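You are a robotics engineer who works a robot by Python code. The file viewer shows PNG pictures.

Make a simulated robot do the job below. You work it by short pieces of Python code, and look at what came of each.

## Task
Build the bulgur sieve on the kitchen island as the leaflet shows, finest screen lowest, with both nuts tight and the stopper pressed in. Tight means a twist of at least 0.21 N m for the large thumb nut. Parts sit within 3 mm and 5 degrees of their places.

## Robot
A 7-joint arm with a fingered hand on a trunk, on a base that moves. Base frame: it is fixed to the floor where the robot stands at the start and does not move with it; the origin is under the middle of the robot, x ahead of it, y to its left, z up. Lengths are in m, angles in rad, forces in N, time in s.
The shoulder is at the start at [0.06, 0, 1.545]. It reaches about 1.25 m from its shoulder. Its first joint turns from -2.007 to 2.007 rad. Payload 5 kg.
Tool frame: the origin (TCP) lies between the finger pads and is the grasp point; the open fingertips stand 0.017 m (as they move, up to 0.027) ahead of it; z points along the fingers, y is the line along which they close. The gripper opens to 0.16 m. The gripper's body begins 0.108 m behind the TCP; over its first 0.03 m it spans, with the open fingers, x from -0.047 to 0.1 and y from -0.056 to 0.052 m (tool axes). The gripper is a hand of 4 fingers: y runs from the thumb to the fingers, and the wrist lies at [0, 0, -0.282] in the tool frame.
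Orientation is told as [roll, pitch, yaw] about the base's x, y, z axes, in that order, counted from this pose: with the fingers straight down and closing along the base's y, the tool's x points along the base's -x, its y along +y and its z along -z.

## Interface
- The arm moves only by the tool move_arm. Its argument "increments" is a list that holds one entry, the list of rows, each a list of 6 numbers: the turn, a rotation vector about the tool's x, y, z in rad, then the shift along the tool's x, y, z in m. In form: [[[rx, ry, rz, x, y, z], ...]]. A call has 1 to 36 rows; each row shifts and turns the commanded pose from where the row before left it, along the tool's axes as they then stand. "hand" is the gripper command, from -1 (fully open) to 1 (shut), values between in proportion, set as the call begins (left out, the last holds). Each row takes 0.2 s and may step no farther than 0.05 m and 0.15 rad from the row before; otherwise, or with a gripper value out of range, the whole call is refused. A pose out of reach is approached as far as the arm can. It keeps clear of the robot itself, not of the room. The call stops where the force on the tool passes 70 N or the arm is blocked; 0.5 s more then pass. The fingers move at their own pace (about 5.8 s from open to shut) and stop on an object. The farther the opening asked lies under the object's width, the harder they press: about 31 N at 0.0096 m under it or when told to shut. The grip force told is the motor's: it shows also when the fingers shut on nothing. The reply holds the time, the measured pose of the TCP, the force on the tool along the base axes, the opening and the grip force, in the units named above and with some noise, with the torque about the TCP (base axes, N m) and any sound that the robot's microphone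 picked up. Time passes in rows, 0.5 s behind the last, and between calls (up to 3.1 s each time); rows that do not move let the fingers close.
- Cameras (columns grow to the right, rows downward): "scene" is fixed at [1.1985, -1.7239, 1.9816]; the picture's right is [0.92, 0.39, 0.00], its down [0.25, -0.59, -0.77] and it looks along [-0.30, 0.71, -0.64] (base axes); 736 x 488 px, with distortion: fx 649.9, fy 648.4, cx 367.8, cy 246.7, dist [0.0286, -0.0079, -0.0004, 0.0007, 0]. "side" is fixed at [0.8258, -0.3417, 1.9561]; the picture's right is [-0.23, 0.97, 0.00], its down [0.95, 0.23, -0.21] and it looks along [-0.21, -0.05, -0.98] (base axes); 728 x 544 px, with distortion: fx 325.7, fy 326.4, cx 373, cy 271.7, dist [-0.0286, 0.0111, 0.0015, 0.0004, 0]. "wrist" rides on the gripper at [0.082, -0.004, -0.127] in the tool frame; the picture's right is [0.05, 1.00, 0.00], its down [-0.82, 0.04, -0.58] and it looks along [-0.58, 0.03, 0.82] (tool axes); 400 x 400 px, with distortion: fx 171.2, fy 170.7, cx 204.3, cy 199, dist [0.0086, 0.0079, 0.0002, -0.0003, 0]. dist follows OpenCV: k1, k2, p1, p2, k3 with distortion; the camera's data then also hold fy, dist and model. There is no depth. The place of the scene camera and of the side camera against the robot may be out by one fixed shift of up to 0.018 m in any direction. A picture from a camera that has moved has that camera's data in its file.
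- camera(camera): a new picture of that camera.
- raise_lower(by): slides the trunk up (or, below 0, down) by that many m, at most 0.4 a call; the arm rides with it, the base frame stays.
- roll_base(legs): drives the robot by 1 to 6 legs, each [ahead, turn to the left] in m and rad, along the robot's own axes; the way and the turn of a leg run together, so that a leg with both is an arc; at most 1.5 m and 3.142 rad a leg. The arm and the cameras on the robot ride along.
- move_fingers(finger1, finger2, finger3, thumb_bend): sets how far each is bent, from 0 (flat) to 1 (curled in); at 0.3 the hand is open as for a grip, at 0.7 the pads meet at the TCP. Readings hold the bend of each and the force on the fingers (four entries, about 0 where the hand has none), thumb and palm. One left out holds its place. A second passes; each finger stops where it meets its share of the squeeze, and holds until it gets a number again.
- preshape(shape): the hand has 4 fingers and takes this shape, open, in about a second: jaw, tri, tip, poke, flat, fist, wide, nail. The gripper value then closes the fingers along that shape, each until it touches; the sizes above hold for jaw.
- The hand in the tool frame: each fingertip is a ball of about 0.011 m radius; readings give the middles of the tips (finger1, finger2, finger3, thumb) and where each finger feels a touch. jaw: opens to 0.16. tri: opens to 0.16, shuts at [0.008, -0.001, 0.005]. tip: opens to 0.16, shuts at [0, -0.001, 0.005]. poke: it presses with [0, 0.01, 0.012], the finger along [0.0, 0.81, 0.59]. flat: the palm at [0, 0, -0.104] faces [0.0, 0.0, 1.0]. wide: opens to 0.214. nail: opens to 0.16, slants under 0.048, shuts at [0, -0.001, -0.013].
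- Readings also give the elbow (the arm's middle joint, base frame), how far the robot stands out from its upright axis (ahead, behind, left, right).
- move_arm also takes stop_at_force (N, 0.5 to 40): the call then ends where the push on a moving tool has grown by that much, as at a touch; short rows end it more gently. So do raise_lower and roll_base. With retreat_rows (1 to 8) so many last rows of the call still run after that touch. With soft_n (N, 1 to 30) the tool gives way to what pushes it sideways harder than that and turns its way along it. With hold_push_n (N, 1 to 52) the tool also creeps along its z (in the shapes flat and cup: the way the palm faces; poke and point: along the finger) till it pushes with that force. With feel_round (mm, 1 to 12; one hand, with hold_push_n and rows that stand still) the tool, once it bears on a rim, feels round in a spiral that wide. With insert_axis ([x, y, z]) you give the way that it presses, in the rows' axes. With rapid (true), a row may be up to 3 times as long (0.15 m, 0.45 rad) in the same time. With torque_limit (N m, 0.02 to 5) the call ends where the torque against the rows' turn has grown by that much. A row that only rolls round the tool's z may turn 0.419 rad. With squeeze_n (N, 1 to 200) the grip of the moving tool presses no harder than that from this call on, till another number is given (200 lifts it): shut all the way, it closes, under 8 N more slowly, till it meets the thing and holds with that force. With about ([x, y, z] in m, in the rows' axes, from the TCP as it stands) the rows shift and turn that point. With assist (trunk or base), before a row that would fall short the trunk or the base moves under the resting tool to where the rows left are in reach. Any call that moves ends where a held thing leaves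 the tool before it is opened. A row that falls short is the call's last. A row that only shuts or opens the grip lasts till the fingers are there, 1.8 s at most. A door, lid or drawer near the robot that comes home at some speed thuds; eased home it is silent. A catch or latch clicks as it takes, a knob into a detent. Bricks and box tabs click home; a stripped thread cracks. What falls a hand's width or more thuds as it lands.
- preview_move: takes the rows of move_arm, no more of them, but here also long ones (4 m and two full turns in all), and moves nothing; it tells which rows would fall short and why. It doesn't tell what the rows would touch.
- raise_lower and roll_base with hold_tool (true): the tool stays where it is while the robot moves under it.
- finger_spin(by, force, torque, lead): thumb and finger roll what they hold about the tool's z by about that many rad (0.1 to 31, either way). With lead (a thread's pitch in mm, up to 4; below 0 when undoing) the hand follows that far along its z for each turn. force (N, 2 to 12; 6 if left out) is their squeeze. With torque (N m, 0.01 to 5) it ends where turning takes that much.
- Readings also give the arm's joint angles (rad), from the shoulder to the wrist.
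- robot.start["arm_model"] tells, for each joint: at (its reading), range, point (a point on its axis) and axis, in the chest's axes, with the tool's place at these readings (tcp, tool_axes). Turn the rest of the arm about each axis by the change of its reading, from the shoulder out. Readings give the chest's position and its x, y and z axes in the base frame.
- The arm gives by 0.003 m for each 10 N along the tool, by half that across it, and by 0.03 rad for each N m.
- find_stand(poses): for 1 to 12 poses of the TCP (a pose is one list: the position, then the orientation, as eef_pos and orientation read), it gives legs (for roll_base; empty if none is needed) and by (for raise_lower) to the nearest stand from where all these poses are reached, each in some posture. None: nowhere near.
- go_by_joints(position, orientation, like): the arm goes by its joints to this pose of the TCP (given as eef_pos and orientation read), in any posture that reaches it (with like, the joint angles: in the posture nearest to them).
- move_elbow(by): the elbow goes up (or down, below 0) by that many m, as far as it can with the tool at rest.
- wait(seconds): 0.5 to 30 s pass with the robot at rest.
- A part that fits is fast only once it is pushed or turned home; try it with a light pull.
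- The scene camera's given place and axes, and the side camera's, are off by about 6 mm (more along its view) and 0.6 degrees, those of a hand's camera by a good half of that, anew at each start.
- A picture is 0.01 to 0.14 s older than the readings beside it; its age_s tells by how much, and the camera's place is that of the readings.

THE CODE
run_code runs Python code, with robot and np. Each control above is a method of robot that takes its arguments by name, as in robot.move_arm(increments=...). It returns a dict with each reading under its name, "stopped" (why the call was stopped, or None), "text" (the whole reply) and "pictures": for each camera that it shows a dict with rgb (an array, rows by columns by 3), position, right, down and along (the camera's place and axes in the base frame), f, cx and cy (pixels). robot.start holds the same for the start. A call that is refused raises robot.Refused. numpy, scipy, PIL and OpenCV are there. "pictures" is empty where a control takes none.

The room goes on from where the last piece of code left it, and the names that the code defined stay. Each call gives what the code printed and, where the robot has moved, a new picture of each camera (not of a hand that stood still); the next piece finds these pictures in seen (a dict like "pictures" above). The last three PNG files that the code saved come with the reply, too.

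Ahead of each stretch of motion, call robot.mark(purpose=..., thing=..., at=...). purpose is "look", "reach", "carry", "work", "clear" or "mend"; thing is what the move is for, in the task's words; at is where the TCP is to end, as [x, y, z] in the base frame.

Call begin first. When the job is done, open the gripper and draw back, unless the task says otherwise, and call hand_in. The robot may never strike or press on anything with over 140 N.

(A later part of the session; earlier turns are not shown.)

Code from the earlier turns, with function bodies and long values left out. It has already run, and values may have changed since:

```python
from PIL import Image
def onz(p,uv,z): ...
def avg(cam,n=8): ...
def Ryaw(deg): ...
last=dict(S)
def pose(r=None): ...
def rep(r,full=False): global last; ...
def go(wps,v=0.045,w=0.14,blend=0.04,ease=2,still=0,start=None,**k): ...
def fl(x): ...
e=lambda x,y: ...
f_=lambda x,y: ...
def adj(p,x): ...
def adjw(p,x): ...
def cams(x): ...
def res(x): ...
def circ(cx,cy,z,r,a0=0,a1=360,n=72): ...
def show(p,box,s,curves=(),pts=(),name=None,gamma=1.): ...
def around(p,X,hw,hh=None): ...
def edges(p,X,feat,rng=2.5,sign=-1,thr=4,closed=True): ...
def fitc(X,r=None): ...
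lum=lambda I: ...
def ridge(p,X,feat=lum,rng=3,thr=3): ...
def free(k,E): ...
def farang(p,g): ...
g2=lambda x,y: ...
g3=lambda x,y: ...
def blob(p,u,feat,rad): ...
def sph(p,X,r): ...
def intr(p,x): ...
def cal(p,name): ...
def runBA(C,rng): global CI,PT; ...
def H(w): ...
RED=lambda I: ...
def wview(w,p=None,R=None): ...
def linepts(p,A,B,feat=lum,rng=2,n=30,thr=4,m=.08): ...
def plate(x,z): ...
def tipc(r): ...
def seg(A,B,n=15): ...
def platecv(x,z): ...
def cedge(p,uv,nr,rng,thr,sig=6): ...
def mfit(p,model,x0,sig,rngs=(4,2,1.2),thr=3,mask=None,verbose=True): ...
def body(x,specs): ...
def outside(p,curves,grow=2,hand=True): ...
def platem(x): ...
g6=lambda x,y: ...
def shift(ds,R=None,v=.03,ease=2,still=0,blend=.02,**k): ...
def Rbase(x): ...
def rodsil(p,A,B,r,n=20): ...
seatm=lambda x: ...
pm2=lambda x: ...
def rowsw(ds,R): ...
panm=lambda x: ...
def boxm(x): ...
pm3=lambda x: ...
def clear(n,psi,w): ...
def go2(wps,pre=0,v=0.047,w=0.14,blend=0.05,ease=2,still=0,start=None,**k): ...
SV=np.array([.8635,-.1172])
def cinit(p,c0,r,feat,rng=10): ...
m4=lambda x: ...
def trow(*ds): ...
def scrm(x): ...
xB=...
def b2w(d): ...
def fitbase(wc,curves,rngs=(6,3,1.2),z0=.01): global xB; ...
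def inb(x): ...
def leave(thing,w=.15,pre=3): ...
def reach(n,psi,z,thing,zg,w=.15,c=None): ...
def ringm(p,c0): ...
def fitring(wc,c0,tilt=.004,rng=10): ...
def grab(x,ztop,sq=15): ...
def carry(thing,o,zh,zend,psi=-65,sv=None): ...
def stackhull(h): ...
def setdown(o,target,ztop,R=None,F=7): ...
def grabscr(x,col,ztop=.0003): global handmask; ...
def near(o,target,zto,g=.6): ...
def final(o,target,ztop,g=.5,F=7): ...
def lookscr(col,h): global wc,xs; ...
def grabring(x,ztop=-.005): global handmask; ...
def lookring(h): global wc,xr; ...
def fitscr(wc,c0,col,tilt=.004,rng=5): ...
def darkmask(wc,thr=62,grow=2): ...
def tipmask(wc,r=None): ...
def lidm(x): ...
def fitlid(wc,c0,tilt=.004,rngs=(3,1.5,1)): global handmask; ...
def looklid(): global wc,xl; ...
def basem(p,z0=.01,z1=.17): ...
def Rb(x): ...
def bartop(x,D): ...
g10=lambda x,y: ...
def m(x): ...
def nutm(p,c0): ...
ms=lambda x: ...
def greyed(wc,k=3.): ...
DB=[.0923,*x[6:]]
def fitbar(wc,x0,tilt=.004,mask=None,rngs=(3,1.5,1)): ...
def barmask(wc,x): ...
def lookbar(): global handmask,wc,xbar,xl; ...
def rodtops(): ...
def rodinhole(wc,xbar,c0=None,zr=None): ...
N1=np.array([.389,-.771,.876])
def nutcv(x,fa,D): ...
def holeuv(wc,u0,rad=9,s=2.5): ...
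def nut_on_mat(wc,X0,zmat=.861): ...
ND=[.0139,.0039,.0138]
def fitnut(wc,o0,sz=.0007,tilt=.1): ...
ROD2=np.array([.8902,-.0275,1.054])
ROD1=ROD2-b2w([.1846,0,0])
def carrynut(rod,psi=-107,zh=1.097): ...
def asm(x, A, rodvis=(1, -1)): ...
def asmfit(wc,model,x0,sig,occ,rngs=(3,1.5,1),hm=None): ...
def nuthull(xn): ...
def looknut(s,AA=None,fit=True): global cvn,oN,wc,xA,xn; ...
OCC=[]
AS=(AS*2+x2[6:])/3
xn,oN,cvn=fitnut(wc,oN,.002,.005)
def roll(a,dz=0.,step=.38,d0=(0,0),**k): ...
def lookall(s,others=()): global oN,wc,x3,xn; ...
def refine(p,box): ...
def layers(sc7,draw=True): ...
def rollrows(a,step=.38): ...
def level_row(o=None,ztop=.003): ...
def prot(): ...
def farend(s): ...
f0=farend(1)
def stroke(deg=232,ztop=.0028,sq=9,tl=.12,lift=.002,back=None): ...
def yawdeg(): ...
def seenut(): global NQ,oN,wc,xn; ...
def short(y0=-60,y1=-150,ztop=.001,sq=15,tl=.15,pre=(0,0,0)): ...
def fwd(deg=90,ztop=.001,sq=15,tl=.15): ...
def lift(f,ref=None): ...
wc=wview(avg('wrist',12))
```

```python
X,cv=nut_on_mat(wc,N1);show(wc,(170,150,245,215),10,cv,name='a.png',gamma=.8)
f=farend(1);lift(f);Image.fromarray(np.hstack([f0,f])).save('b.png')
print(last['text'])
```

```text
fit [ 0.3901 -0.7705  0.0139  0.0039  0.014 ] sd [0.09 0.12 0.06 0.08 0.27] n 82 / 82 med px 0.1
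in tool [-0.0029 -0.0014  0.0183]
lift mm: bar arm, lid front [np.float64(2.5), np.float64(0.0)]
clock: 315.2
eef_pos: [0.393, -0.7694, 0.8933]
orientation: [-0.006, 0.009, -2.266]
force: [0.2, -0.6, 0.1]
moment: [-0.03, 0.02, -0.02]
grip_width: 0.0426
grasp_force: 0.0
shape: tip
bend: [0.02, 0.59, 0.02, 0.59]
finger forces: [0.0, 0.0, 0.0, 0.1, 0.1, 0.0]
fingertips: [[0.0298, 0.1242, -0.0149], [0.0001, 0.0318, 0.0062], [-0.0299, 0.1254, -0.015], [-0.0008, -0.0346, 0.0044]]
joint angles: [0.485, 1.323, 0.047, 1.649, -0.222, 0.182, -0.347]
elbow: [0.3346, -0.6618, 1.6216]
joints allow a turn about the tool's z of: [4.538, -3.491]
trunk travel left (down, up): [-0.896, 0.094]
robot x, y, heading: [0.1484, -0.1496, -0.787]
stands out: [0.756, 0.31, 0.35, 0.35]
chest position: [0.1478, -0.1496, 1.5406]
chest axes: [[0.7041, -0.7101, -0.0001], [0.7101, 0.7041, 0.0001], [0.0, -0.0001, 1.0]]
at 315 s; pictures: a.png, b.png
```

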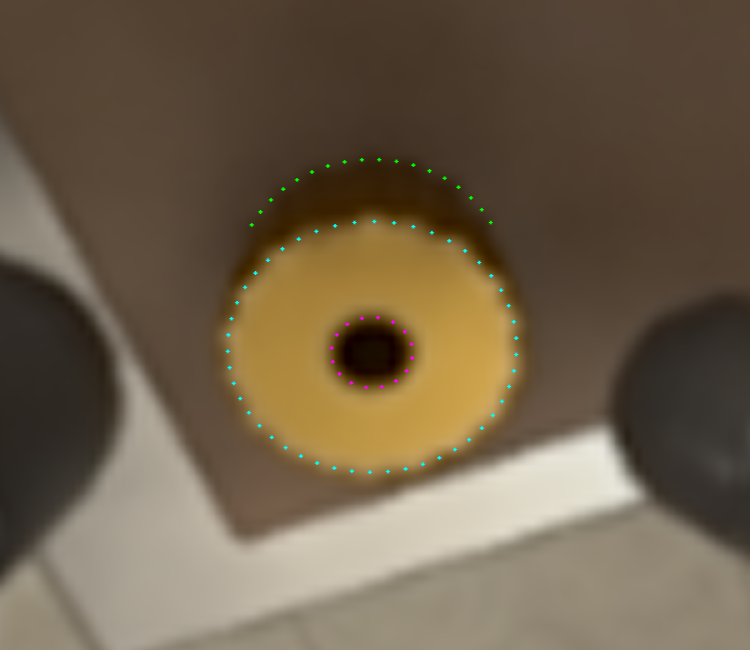

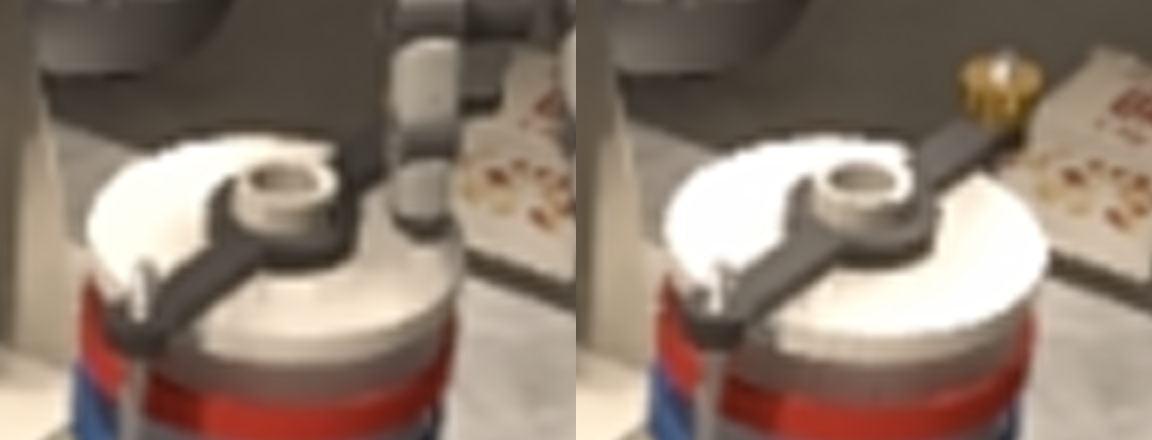

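```python
p_,R_=pose();Rg=Ryaw(-130);t=X-Rg@[.0003,-.002,0]
r=go2([([t[0],t[1],.883],Rg)],v=.006,ease=1)
wc=wview(avg('wrist',12));X,cv=nut_on_mat(wc,X);show(wc,(160,150,255,225),8,cv,name='a.png',gamma=.8);
```

```text
t 316.0 p [0.3908, -0.7741, 0.8845] o [   0.1   -0.1 -129.8] F [0.1, -0.3, 0.3] M [0.01, -0.02, -0.03] w 0.0426 g 0.0 ff [0.0, 0.0, 0.0, 0.0, 0.0, 0.1] stop None
   q [0.476, 1.339, 0.035, 1.639, -0.222, 0.162, -0.342] elb [0.3421, -0.6639, 1.6121] ["joints allow a turn about the tool's z of: [4.538, -3.491]"]
fit [ 0.3895 -0.7725  0.0138  0.0039  0.0143] sd [0.09 0.11 0.06 0.07 0.25] n 82 / 82 med px 0.12
in tool [ 0.0004 -0.002   0.0091]
at 316 s; pictures: scene, wrist, side, a.png
```

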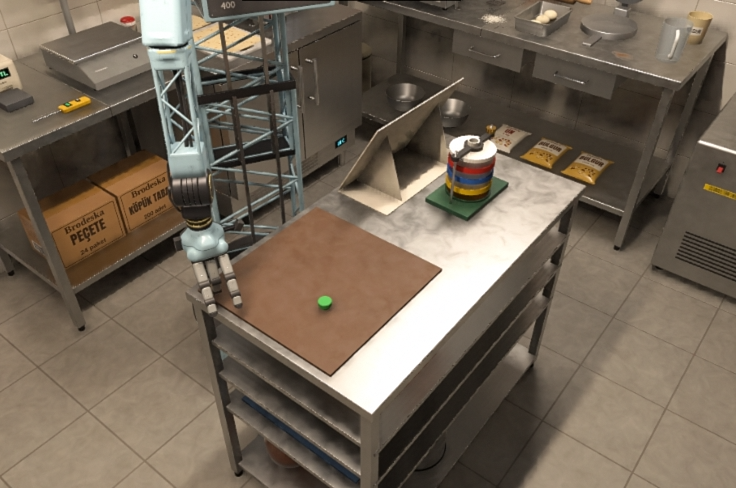

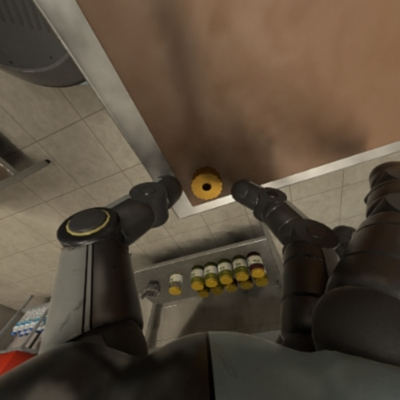

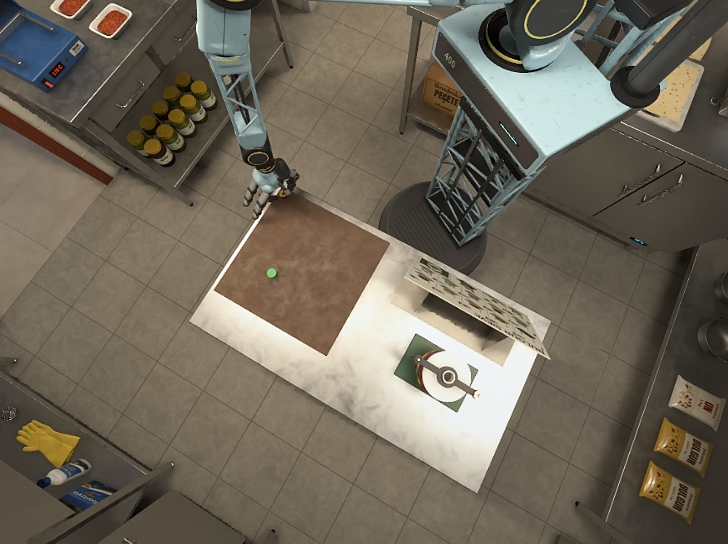

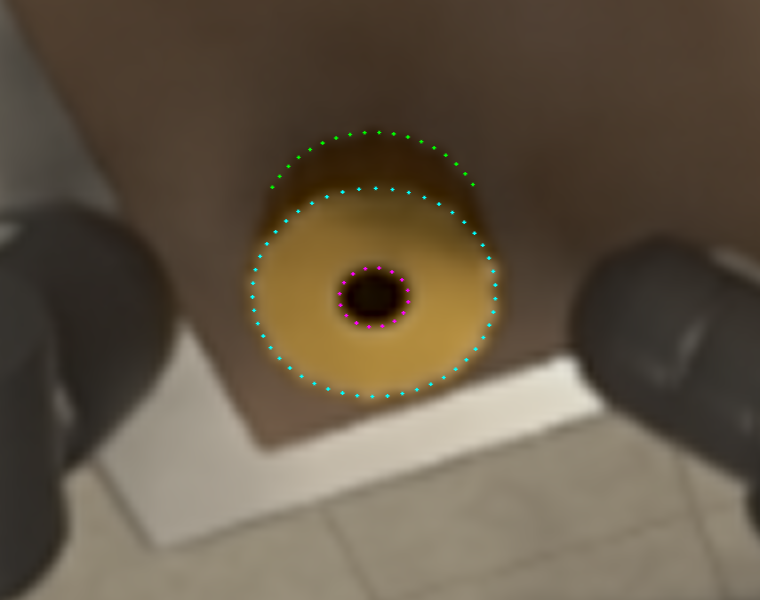

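```python
r=rep(robot.move_arm(increments=[trow(*[[0,0,.0015]]*6)],stop_at_force=2))
wc=wview(avg('wrist',8));X,cv=nut_on_mat(wc,X)
p_,R_=pose();o=R_.T@(X-p_)
assert abs(o[0]-.0003)<.0012 and abs(o[1]+.002)<.002 and o[2]<.006
r=rep(robot.move_arm(increments=[[[0.]*6]*3],hand=1,squeeze_n=8,hold_push_n=3))
wc=wview(avg('wrist',8));xn,oN,cvn=fitnut(wc,[.0007,-.002,.003]);show(wc,(160,150,255,225),8,cvn,name='a.png',gamma=.8);
```

```text
t 317.8 p [0.3895, -0.774, 0.8788] o [   0.1   -0.2 -129.8] F [0.3, 0.0, 1.5] M [-0.01, -0.03, -0.04] w 0.0426 g 0.1 ff [0.1, 1.2, 0.0, 0.1, 0.0, 0.0] stop stopped in row 6: the force on the tool changed by as much as was asked; the commanded pose now lies on the row's line, as far along as the tool got
   q [0.478, 1.351, 0.035, 1.628, -0.222, 0.161, -0.344] elb [0.3375, -0.6654, 1.6097] ['touch: [-, [0.0029, 0.0297, 0.0187], -, -]', "joints allow a turn about the tool's z of: [4.538, -3.491]", "stopped in row 6: the force on the tool changed by as much as was asked; the commanded pose now lies on the row's line, as far along as the tool got"]
fit [ 0.3895 -0.7709  0.0137  0.004   0.0146] sd [0.09 0.11 0.06 0.07 0.23] n 79 / 82 med px 0.13
in tool [ 0.0024 -0.002   0.0032]
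Traceback (most recent call last):
  File "code92", line 4, in <module>
    assert abs(o[0]-.0003)<.0012 and abs(o[1]+.002)<.002 and o[2]<.006
           ^^^^^^^^^^^^^^^^^^^^^^^^^^^^^^^^^^^^^^^^^^^^^^^^^^^^^^^^^^^
AssertionError
at 318 s; pictures: scene, wrist, side
```

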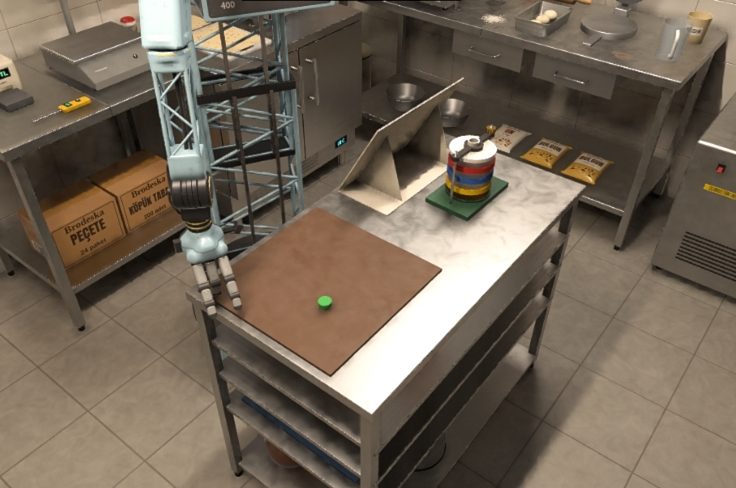

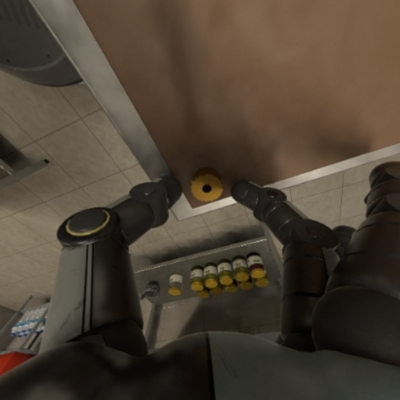

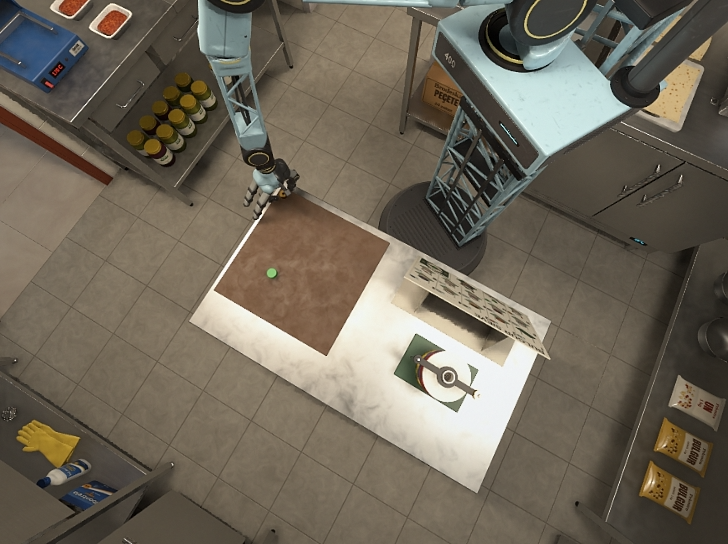

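```python
r=rep(robot.move_arm(increments=[trow([.002,0,0])]))
wc=wview(avg('wrist',8));X,cv=nut_on_mat(wc,X)
p_,R_=pose();o=R_.T@(X-p_)
assert abs(o[0]-.0003)<.0012 and abs(o[1]+.002)<.002 and o[2]<.006
r=rep(robot.move_arm(increments=[[[0.]*6]*3],hand=1,squeeze_n=8,hold_push_n=3))
wc=wview(avg('wrist',8));xn,oN,cvn=fitnut(wc,[.0007,-.002,.003]);show(wc,(160,150,255,225),8,cvn,name='a.png',gamma=.8);
```

```text
t 318.4 p [0.3912, -0.7713, 0.8788] o [   0.1   -0.2 -129.8] F [-0.4, -0.1, -0.2] M [0.01, -0.02, 0.02] w 0.0437 g 0.0 ff [0.0, 0.6, 0.0, 0.0, 0.0, 0.0] stop None
   q [0.473, 1.351, 0.033, 1.632, -0.222, 0.159, -0.34] elb [0.3419, -0.6658, 1.6096] ['touch: [-, [0.0055, 0.0312, 0.0195], -, -]', "joints allow a turn about the tool's z of: [4.538, -3.491]"]
fit [ 0.3895 -0.77    0.0138  0.0039  0.0142] sd [0.09 0.11 0.06 0.07 0.23] n 79 / 82 med px 0.11
in tool [-0.0001 -0.0022  0.0036]
t 320.9 p [0.3926, -0.7723, 0.8775] o [   0.1   -0.2 -129.7] F [-1.3, 0.0, 3.7] M [-0.01, 0.0, 0.01] w 0.0247 g 8.4 ff [0.0, 9.2, 0.1, 0.0, 7.5, 0.0] stop None
   q [0.473, 1.351, 0.033, 1.63, -0.222, 0.157, -0.34] elb [0.3449, -0.6661, 1.606] ['mean force: [-0.93, 0.45, 2.13]', 'touch: [-, [0.0015, 0.0094, 0.0092], -, [0.0003, -0.0226, 0.0071]]', "joints allow a turn about the tool's z of: [4.538, -3.491]"]
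fit [ 0.3862 -0.7677  0.8743  0.0006 -0.0118] sd [0.14 0.16 0.35 9.2  9.78] n 72 / 82 med px 0.12
nut in tool [-0.0005 -0.0078  0.0031] up [-0.012  -0.0067 -0.9999]
at 321 s; pictures: scene, wrist, side, a.png
```

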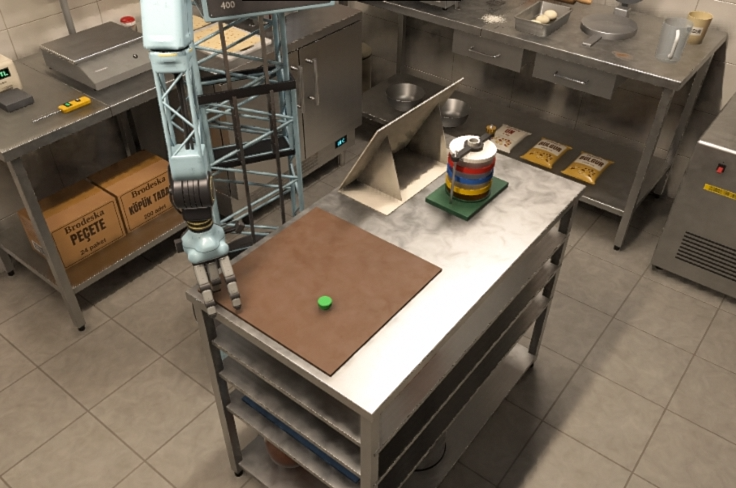

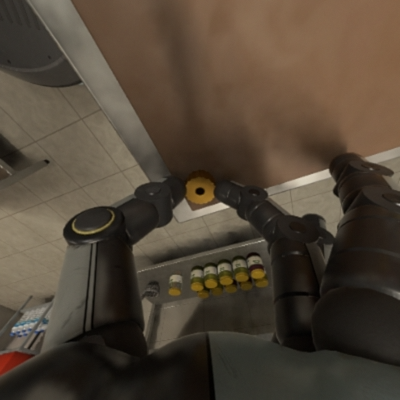

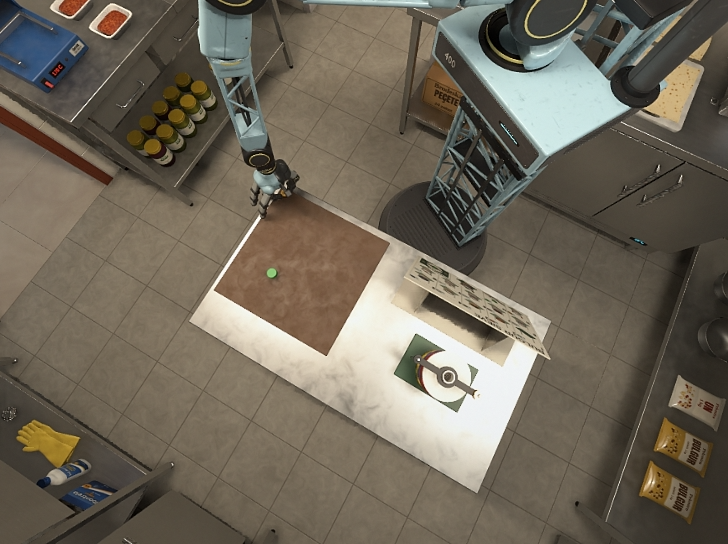

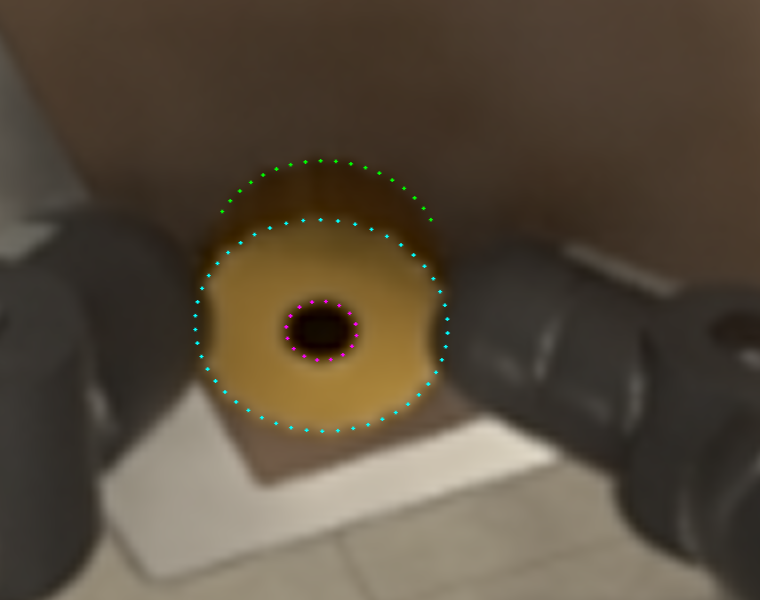

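```python
robot.mark(purpose='carry',thing='second thumb nut',at=[float(ROD1[0]),float(ROD1[1]),1.055])
r=rep(robot.move_arm(increments=[trow([0,0,-.004],[0,0,-.008],[0,0,-.008],[0,0,-.008])]))
wc=wview(avg('wrist',8));xn,oN,cvn=fitnut(wc,[oN[0],-.005,oN[2]]);show(wc,(160,150,255,225),8,cvn,name='a.png',gamma=.8);print(r['fingertips'],r['bend'])
```

```text
t 322.3 p [0.3923, -0.7736, 0.9034] o [   0.1   -0.2 -129.8] F [0.1, 0.0, -0.3] M [0.01, -0.01, -0.06] w 0.0229 g 7.5 ff [0.0, 6.3, 0.1, 0.0, 6.3, 0.1] stop None
   q [0.475, 1.3, 0.035, 1.67, -0.22, 0.169, -0.342] elb [0.3396, -0.6622, 1.6313] ['touch: [-, [0.0014, 0.0079, 0.0065], -, [-0.0009, -0.0191, 0.0038]]', "joints allow a turn about the tool's z of: [4.538, -3.491]"]
fit [ 0.3862 -0.7695  0.8996  0.0139  0.0037] sd [ 0.14  0.17  0.37  9.31 10.33] n 71 / 82 med px 0.18
nut in tool [-0.0007 -0.0073  0.0038] up [-0.0123  0.0138 -0.9998]
[[0.0306, 0.0954, 0.0054], [0.0005, 0.0158, 0.0063], [-0.0293, 0.0942, 0.0041], [-0.0003, -0.029, 0.0052]] [0.27, 0.67, 0.28, 0.61]
at 322 s; pictures: scene, wrist, side, a.png
```

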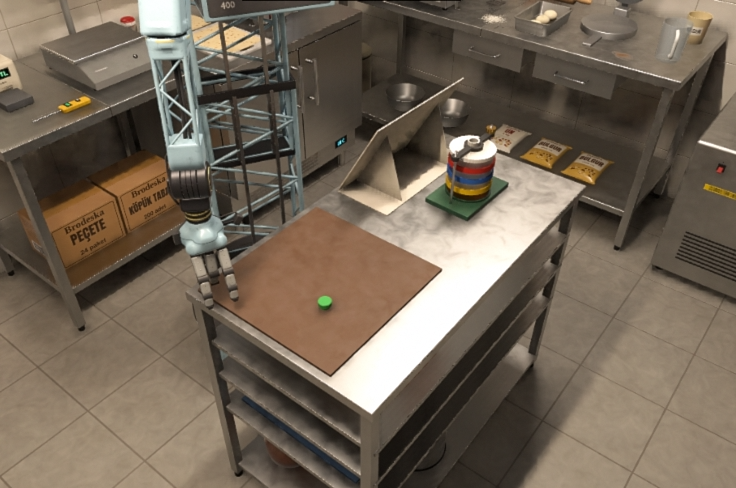

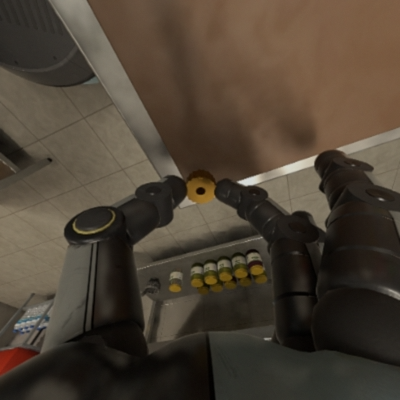

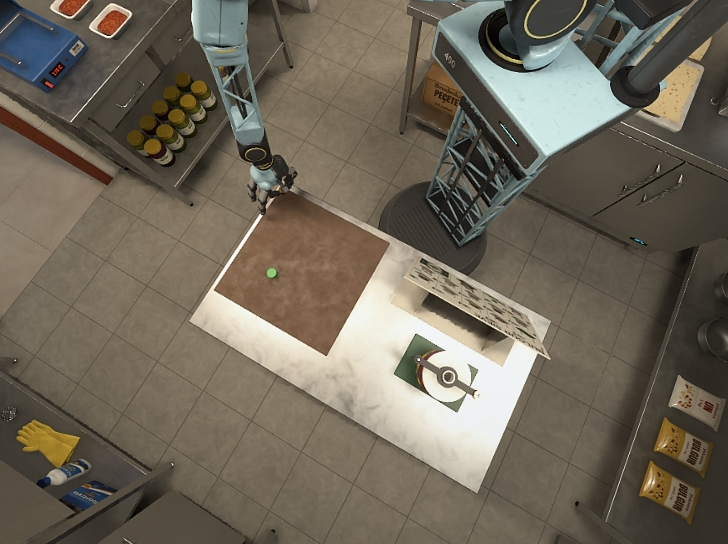

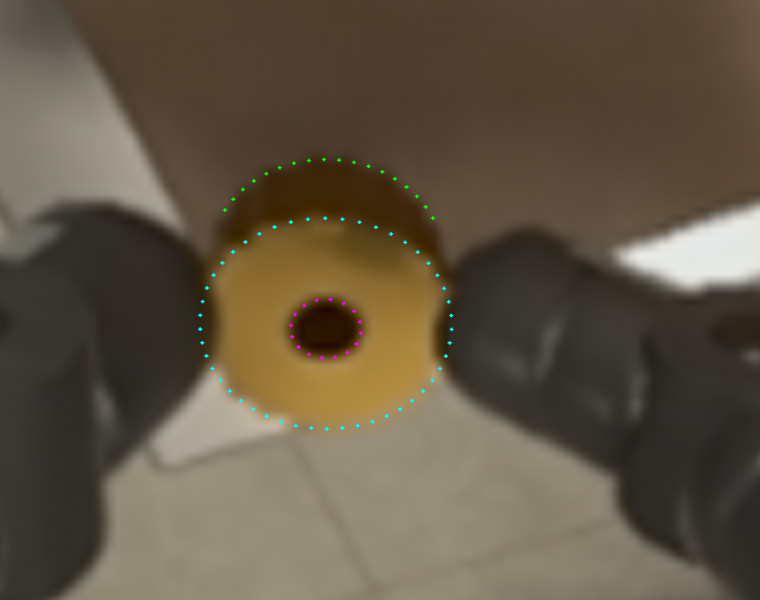

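```python
r=carrynut(ROD1,psi=-66,zh=1.099)
NA=np.r_[.8905,-.0288,1.0445,0,0];OCC=[nuthull(NA)]
def looknut2(s,rods):
    global wc,xn,oN,xA,cvn
    wc=wview(avg('wrist',12));xn,oN,cvn=fitnut(wc,[oN[0],oN[1],.0036])
    xA,E=asmfit(wc,lambda x:asm(x,x[6:],rods),np.r_[.8635,-.1155,.871,1.275,0,0,AS],[.004]*3+[.01,.005,.005]+[.0003,.001,.001,.002,.006,.002,.002,.001],[nuthull(xn)]+OCC,hm=tipmask(wc),rngs=(5,3,1.5,1))
    rod=xA[:3]+Rbase(xA)@[s*.0923,0,AS[0]];nb=xn[:3]-[0,0,.0138];d=Rbase(xA).T@(nb-rod);print('rod',rod,'nut bottom - rod top (u,v,h) mm',(d*1000).round(2));return d,E
d,E=looknut2(-1,())
show(wc,(40,0,360,300),3,asm(xA,xA[6:],(-1,))+cvn,name='a.png',gamma=.9)
Image.fromarray(np.hstack([show(wc,(170,130,235,215),9,gamma=.9),show(wc,(170,130,235,215),9,asm(xA,xA[6:],(-1,))+cvn,gamma=.9)])).save('b.png')
```

```text
t 327.4 p [0.8436, -0.1986, 1.1017] o [ -0.3  -0.1 -66.6] F [-0.2, -0.6, -0.9] M [-0.01, 0.02, -0.04] w 0.0234 g 8.5 ff [0.0, 6.3, 0.0, 0.0, 6.2, 0.0] stop None
   q [-0.672, 0.967, 0.14, 1.782, -0.298, 0.415, -0.173] elb [0.6199, -0.2385, 1.7881] ['touch: [-, [0.0007, 0.0082, 0.0064], -, [-0.0004, -0.0191, 0.0042]]', "joints allow a turn about the tool's z of: [4.363, -3.491]"]
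fit [ 0.8374 -0.2022  1.0976 -0.0048  0.0312] sd [ 0.11  0.21  0.38  9.43 11.31] n 66 / 82 med px 0.22
nut in tool [-0.0008 -0.0071  0.0042] up [-0.01    0.0256 -0.9996]
fit [ 0.8622 -0.1166  0.8707  1.2752  0.0027 -0.0008  0.1827  0.0001 -0.0003  0.1635  0.004   0.0011  0.0004  0.1728] sd [0.24 0.27 0.91 2.85 3.35 3.32 0.3  0.62 0.62 0.95 2.98 0.67 0.66 0.87] n 175 / 382 med px 0.13
rod [ 0.8351 -0.2054  1.0532] nut bottom - rod top (u,v,h) mm [ 3.84 -1.22 30.6 ]
at 327 s; pictures: scene, wrist, side, a.png, b.png
```

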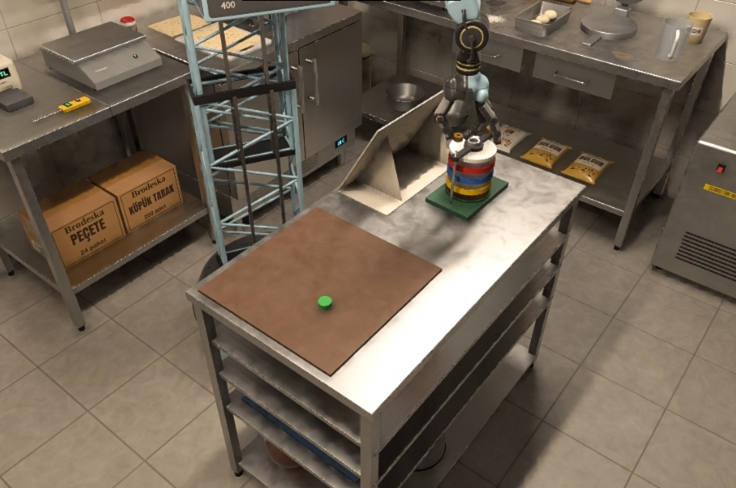

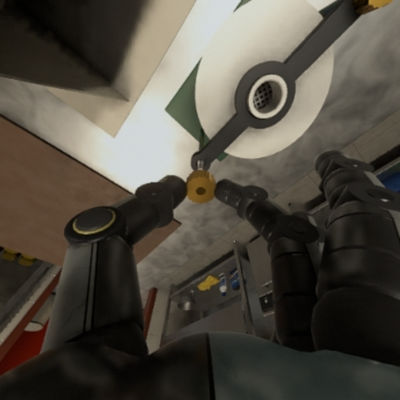

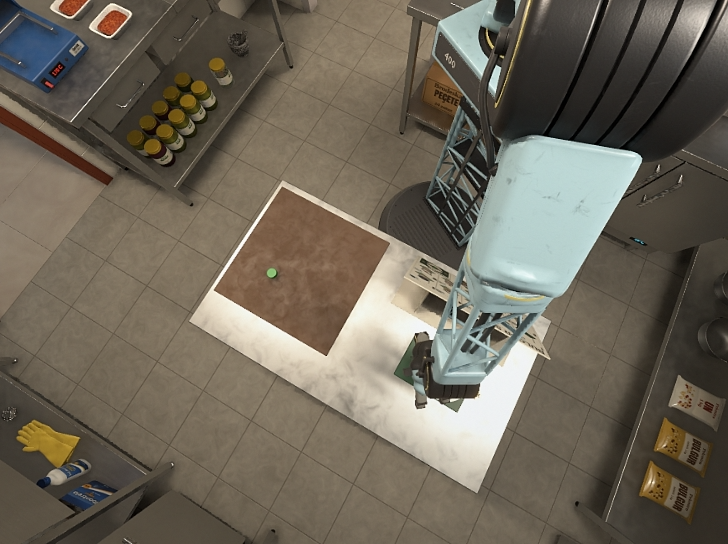

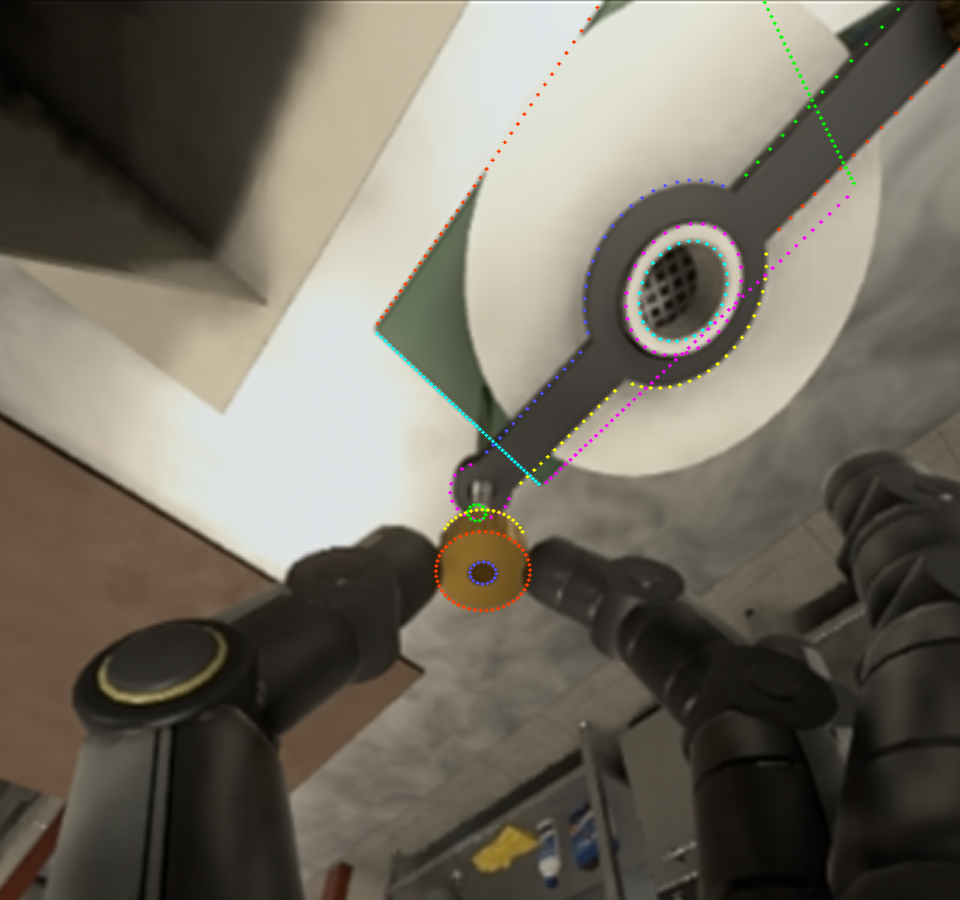

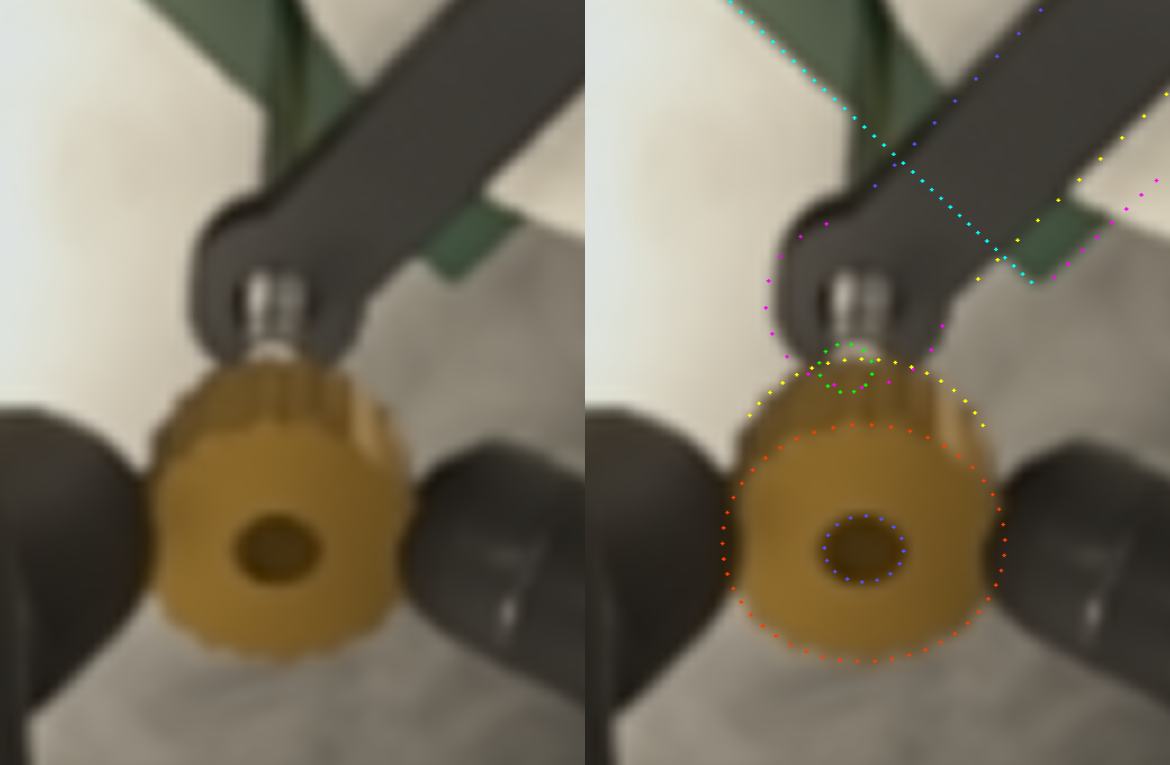

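```python
print(DB)
p_,R_=pose();u=np.array([170+272/9-.5,130+367/9-.5]);RT=onz(wc,u,1.0532)[0];print('rod top direct',RT,'in tool',R_.T@(RT-p_),'model',R_.T@(xA[:3]+Rbase(xA)@[-.0923,0,AS[0]]-p_))
Image.fromarray(np.hstack([show(wc,(188,150,212,178),22,gamma=.7),show(wc,(188,150,212,178),22,[circ(*RT,.0033,n=16),circ(RT[0],RT[1],1.035,.0033,n=16)],gamma=.7)])).save('b.png')
```

```text
[0.0923, np.float64(0.02810315111046623), np.float64(0.01886494588195052), np.float64(0.011924083962446212), np.float64(0.005192731748295022), np.float64(0.00914779244575167)]
rod top direct [ 0.8363 -0.2046  1.0532] in tool [-0.0025 -0.0089  0.0485] model [-0.0028 -0.0102  0.0486]
at 327 s; pictures: b.png
```

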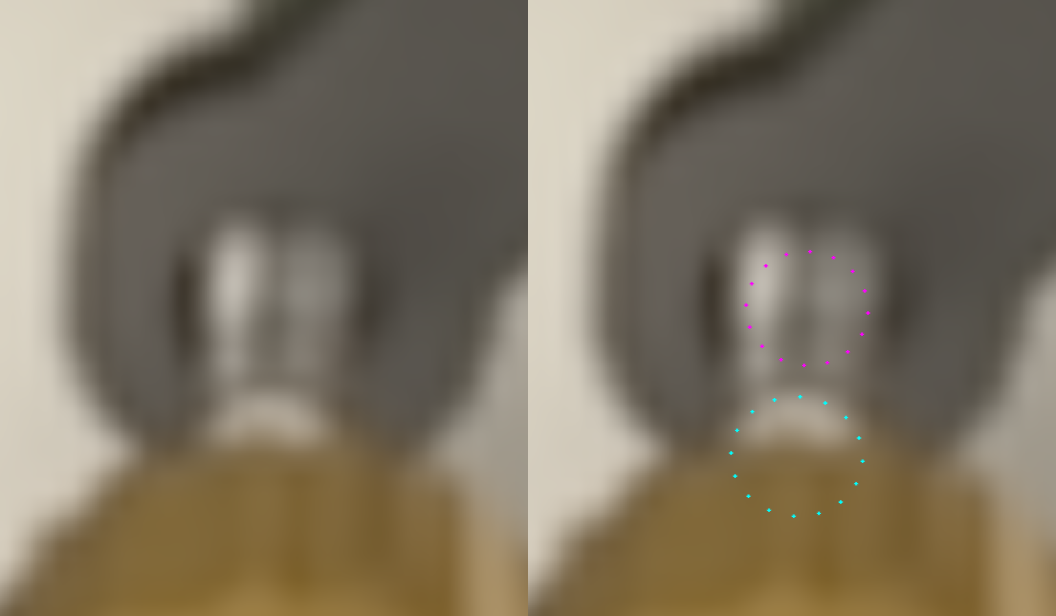

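```python
AS1=xA[6:].copy();xB0=xA[:6].copy()
def track():
    global wc,xn,oN,xB,cvn,rodw
    wc=wview(avg('wrist',12));xn,oN,cvn=fitnut(wc,[oN[0],oN[1],.0038],.0004,.02)
    xB,E=asmfit(wc,lambda x:asm(x,AS1,()),xB0,[.004]*3+[.005,.003,.003],[nuthull(xn)]+OCC,hm=tipmask(wc),rngs=(4,2,1.5,1))
    return xB
xB=track();RODL=Rbase(xB).T@(RT-xB[:3]);print(RODL)
def off():
    global rodw
    track();rodw=xB[:3]+Rbase(xB)@RODL;p_,R_=pose();d=R_.T@(rodw-(xn[:3]-[0,0,.0138]));print('rod top - nut bottom, tool mm',(d*1000).round(2));return d
d=off()
p_,R_=pose();Rg=Ryaw(-66.6);t=rodw-Rg@oN+[0,0,.0138+.004]
r=go2([(t,Rg)],v=.008,ease=2)
d=off();show(wc,(100,50,330,250),4,asm(xB,AS1,())+cvn,name='a.png',gamma=.9);
```

```text
fit [ 0.8373 -0.2021  1.0977 -0.0008  0.0193] sd [0.09 0.17 0.3  8.56 9.91] n 65 / 82 med px 0.25
nut in tool [-0.0007 -0.0071  0.0041] up [-0.0089  0.013  -0.9999]
fit [ 0.8621 -0.1166  0.8706  1.2755  0.0026 -0.0003] sd [0.12 0.13 0.24 1.   0.84 0.84] n 177 / 382 med px 0.17
[-0.0912 -0.0008  0.1829]
fit [ 0.8373 -0.2021  1.0977 -0.0013  0.0198] sd [0.09 0.17 0.3  8.57 9.89] n 65 / 82 med px 0.25
nut in tool [-0.0007 -0.0071  0.0041] up [-0.0087  0.0137 -0.9999]
fit [ 0.8622 -0.1166  0.8706  1.2755  0.0027 -0.0005] sd [0.12 0.13 0.24 1.   0.84 0.85] n 176 / 382 med px 0.17
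rod top - nut bottom, tool mm [-1.78 -1.85 30.63]
t 328.9 p [0.8452, -0.2035, 1.0746] o [  0.5  -0.2 -66.6] F [0.0, 0.2, -0.6] M [0.01, -0.02, 0.0] w 0.0234 g 7.6 ff [0.1, 6.3, 0.1, 0.1, 6.2, 0.0] stop None
   q [-0.668, 1.012, 0.133, 1.765, -0.305, 0.375, -0.176] elb [0.6345, -0.2402, 1.7711] ['touch: [-, [0.0012, 0.0083, 0.0058], -, [-0.0011, -0.0189, 0.0045]]', "joints allow a turn about the tool's z of: [4.363, -3.491]"]
fit [ 0.8389 -0.2069  1.0706  0.0001  0.0171] sd [0.1  0.17 0.3  8.28 9.82] n 69 / 82 med px 0.26
nut in tool [-0.0006 -0.0072  0.0039] up [-0.0099  0.0237 -0.9997]
fit [ 0.863  -0.1167  0.8698  1.2749  0.0018 -0.0023] sd [0.11 0.12 0.2  0.97 0.79 0.79] n 157 / 382 med px 0.1
rod top - nut bottom, tool mm [ 3.14 -1.06  4.3 ]
at 329 s; pictures: scene, wrist, side, a.png
```

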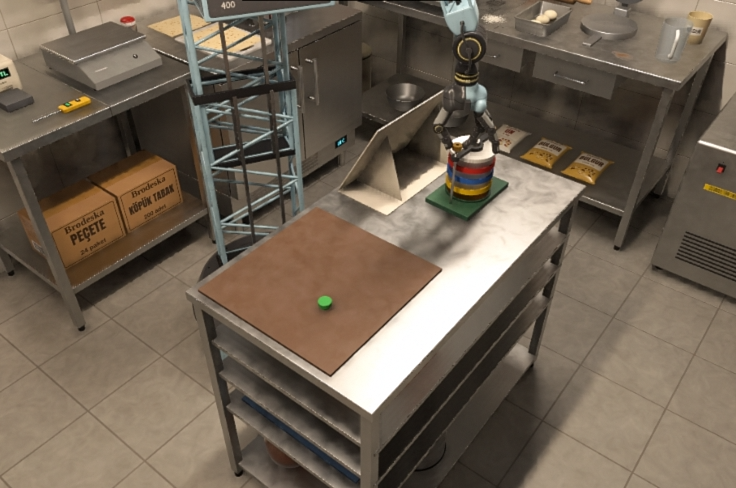

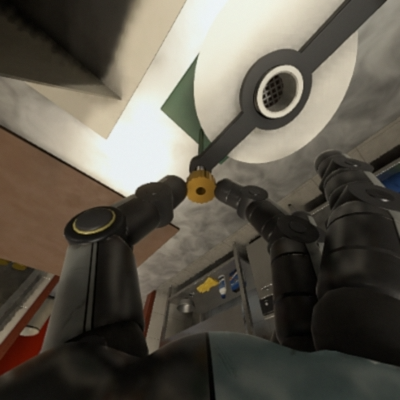

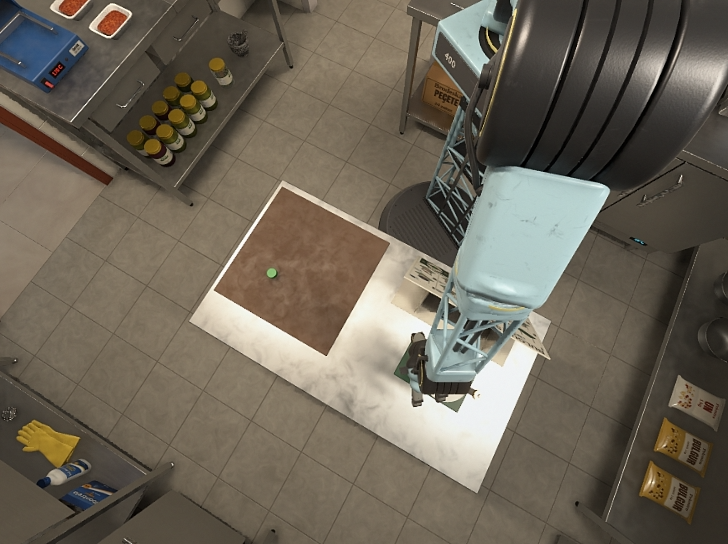

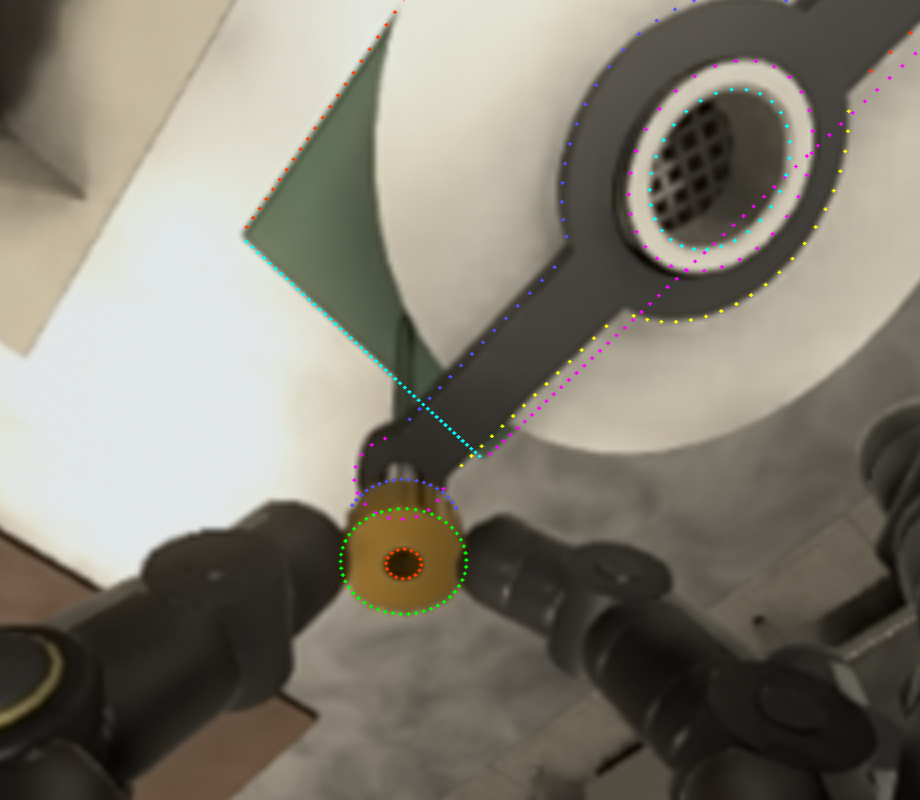

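```python
r=rep(robot.move_arm(increments=[trow([.0014,-.0004,.0008],[.0014,-.0004,.0008])]))
d=off();show(wc,(160,130,250,220),8,asm(xB,AS1,())+cvn+[circ(*rodw,.0033,n=12)],name='a.png',gamma=.9);
```

```text
t 329.6 p [0.8427, -0.2014, 1.0743] o [  0.5  -0.2 -66.6] F [0.4, -0.1, -0.7] M [-0.01, -0.03, 0.0] w 0.0234 g 7.6 ff [0.0, 6.3, 0.0, 0.0, 6.2, 0.1] stop None
   q [-0.675, 1.014, 0.129, 1.77, -0.305, 0.368, -0.171] elb [0.6349, -0.2366, 1.7657] ['touch: [-, [0.0017, 0.0079, 0.0063], -, [-0.0016, -0.0196, 0.0042]]', "joints allow a turn about the tool's z of: [4.363, -3.491]"]
fit [ 0.8364 -0.2047  1.0705  0.0092  0.0174] sd [0.1  0.17 0.3  8.32 9.96] n 67 / 82 med px 0.23
nut in tool [-0.0005 -0.0072  0.0037] up [-0.0184  0.0203 -0.9996]
fit [ 0.8629 -0.1172  0.8714  1.2757  0.0025 -0.0014] sd [0.11 0.12 0.2  0.98 0.78 0.81] n 163 / 382 med px 0.11
rod top - nut bottom, tool mm [-0.61  0.2   2.63]
at 330 s; pictures: scene, wrist, side, a.png
```

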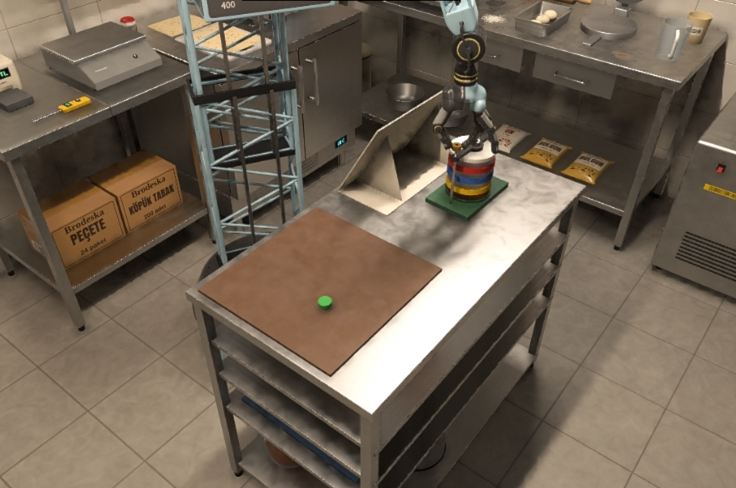

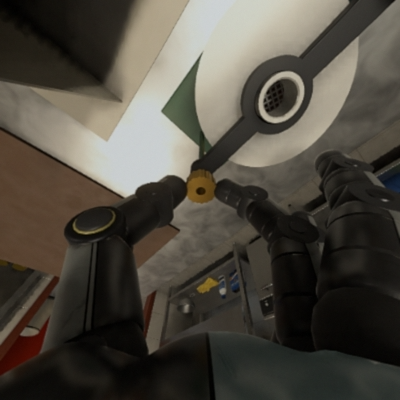

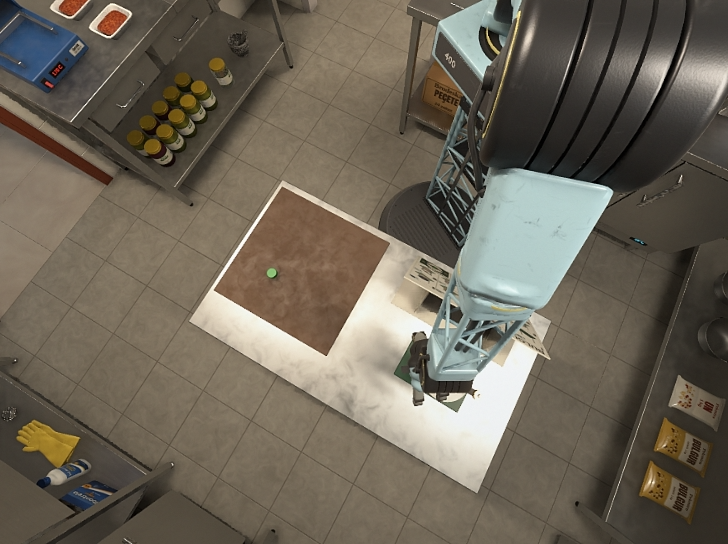

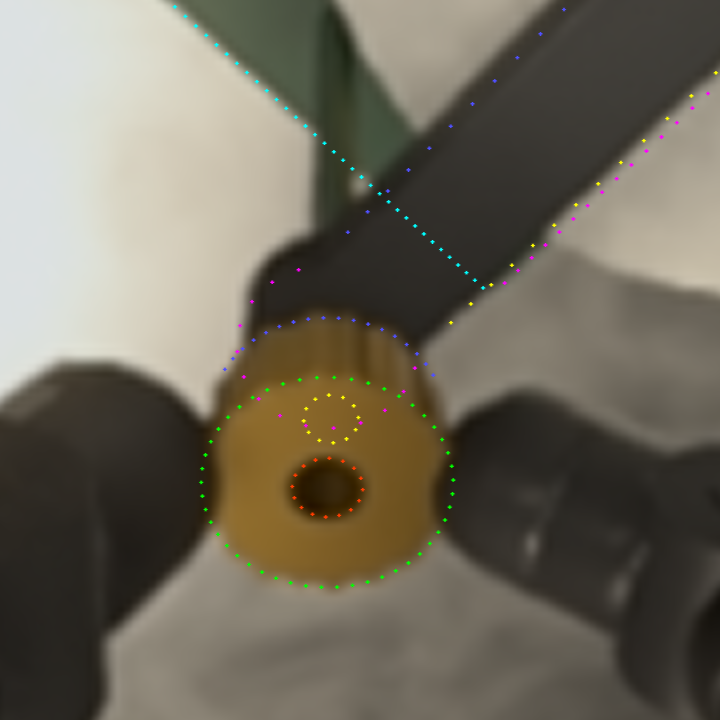

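```python
r=rep(robot.move_arm(increments=[trow([-.0006,.0003,.0012],[0,0,.0014],[0,0,.0014],[0,0,.0014])],stop_at_force=2.5))
d=off();show(wc,(160,130,250,220),8,asm(xB,AS1,())+cvn+[circ(*rodw,.0033,n=12)],name='a.png',gamma=.9);
```

```text
t 330.7 p [0.8428, -0.2034, 1.0678] o [  0.5  -0.2 -66.6] F [0.7, 0.1, -0.9] M [0.0, 0.02, 0.03] w 0.0234 g 7.9 ff [0.1, 6.2, 0.0, 0.0, 6.2, 0.0] stop None
   q [-0.674, 1.023, 0.127, 1.765, -0.307, 0.365, -0.173] elb [0.6388, -0.2384, 1.763] ['touch: [-, [0.0007, 0.0082, 0.006], -, [-0.0013, -0.0186, 0.0043]]', "joints allow a turn about the tool's z of: [4.363, -3.491]"]
fit [ 0.8364 -0.2068  1.0639  0.0045  0.0168] sd [0.1  0.16 0.3  8.   9.83] n 68 / 82 med px 0.22
nut in tool [-0.0006 -0.0073  0.0038] up [-0.0138  0.0216 -0.9997]
fit [ 0.8629 -0.1184  0.87    1.2755  0.0018 -0.0017] sd [0.11 0.11 0.19 0.96 0.77 0.79] n 155 / 382 med px 0.1
rod top - nut bottom, tool mm [ 0.42  0.6  -2.51]
at 331 s; pictures: scene, wrist, side, a.png
```

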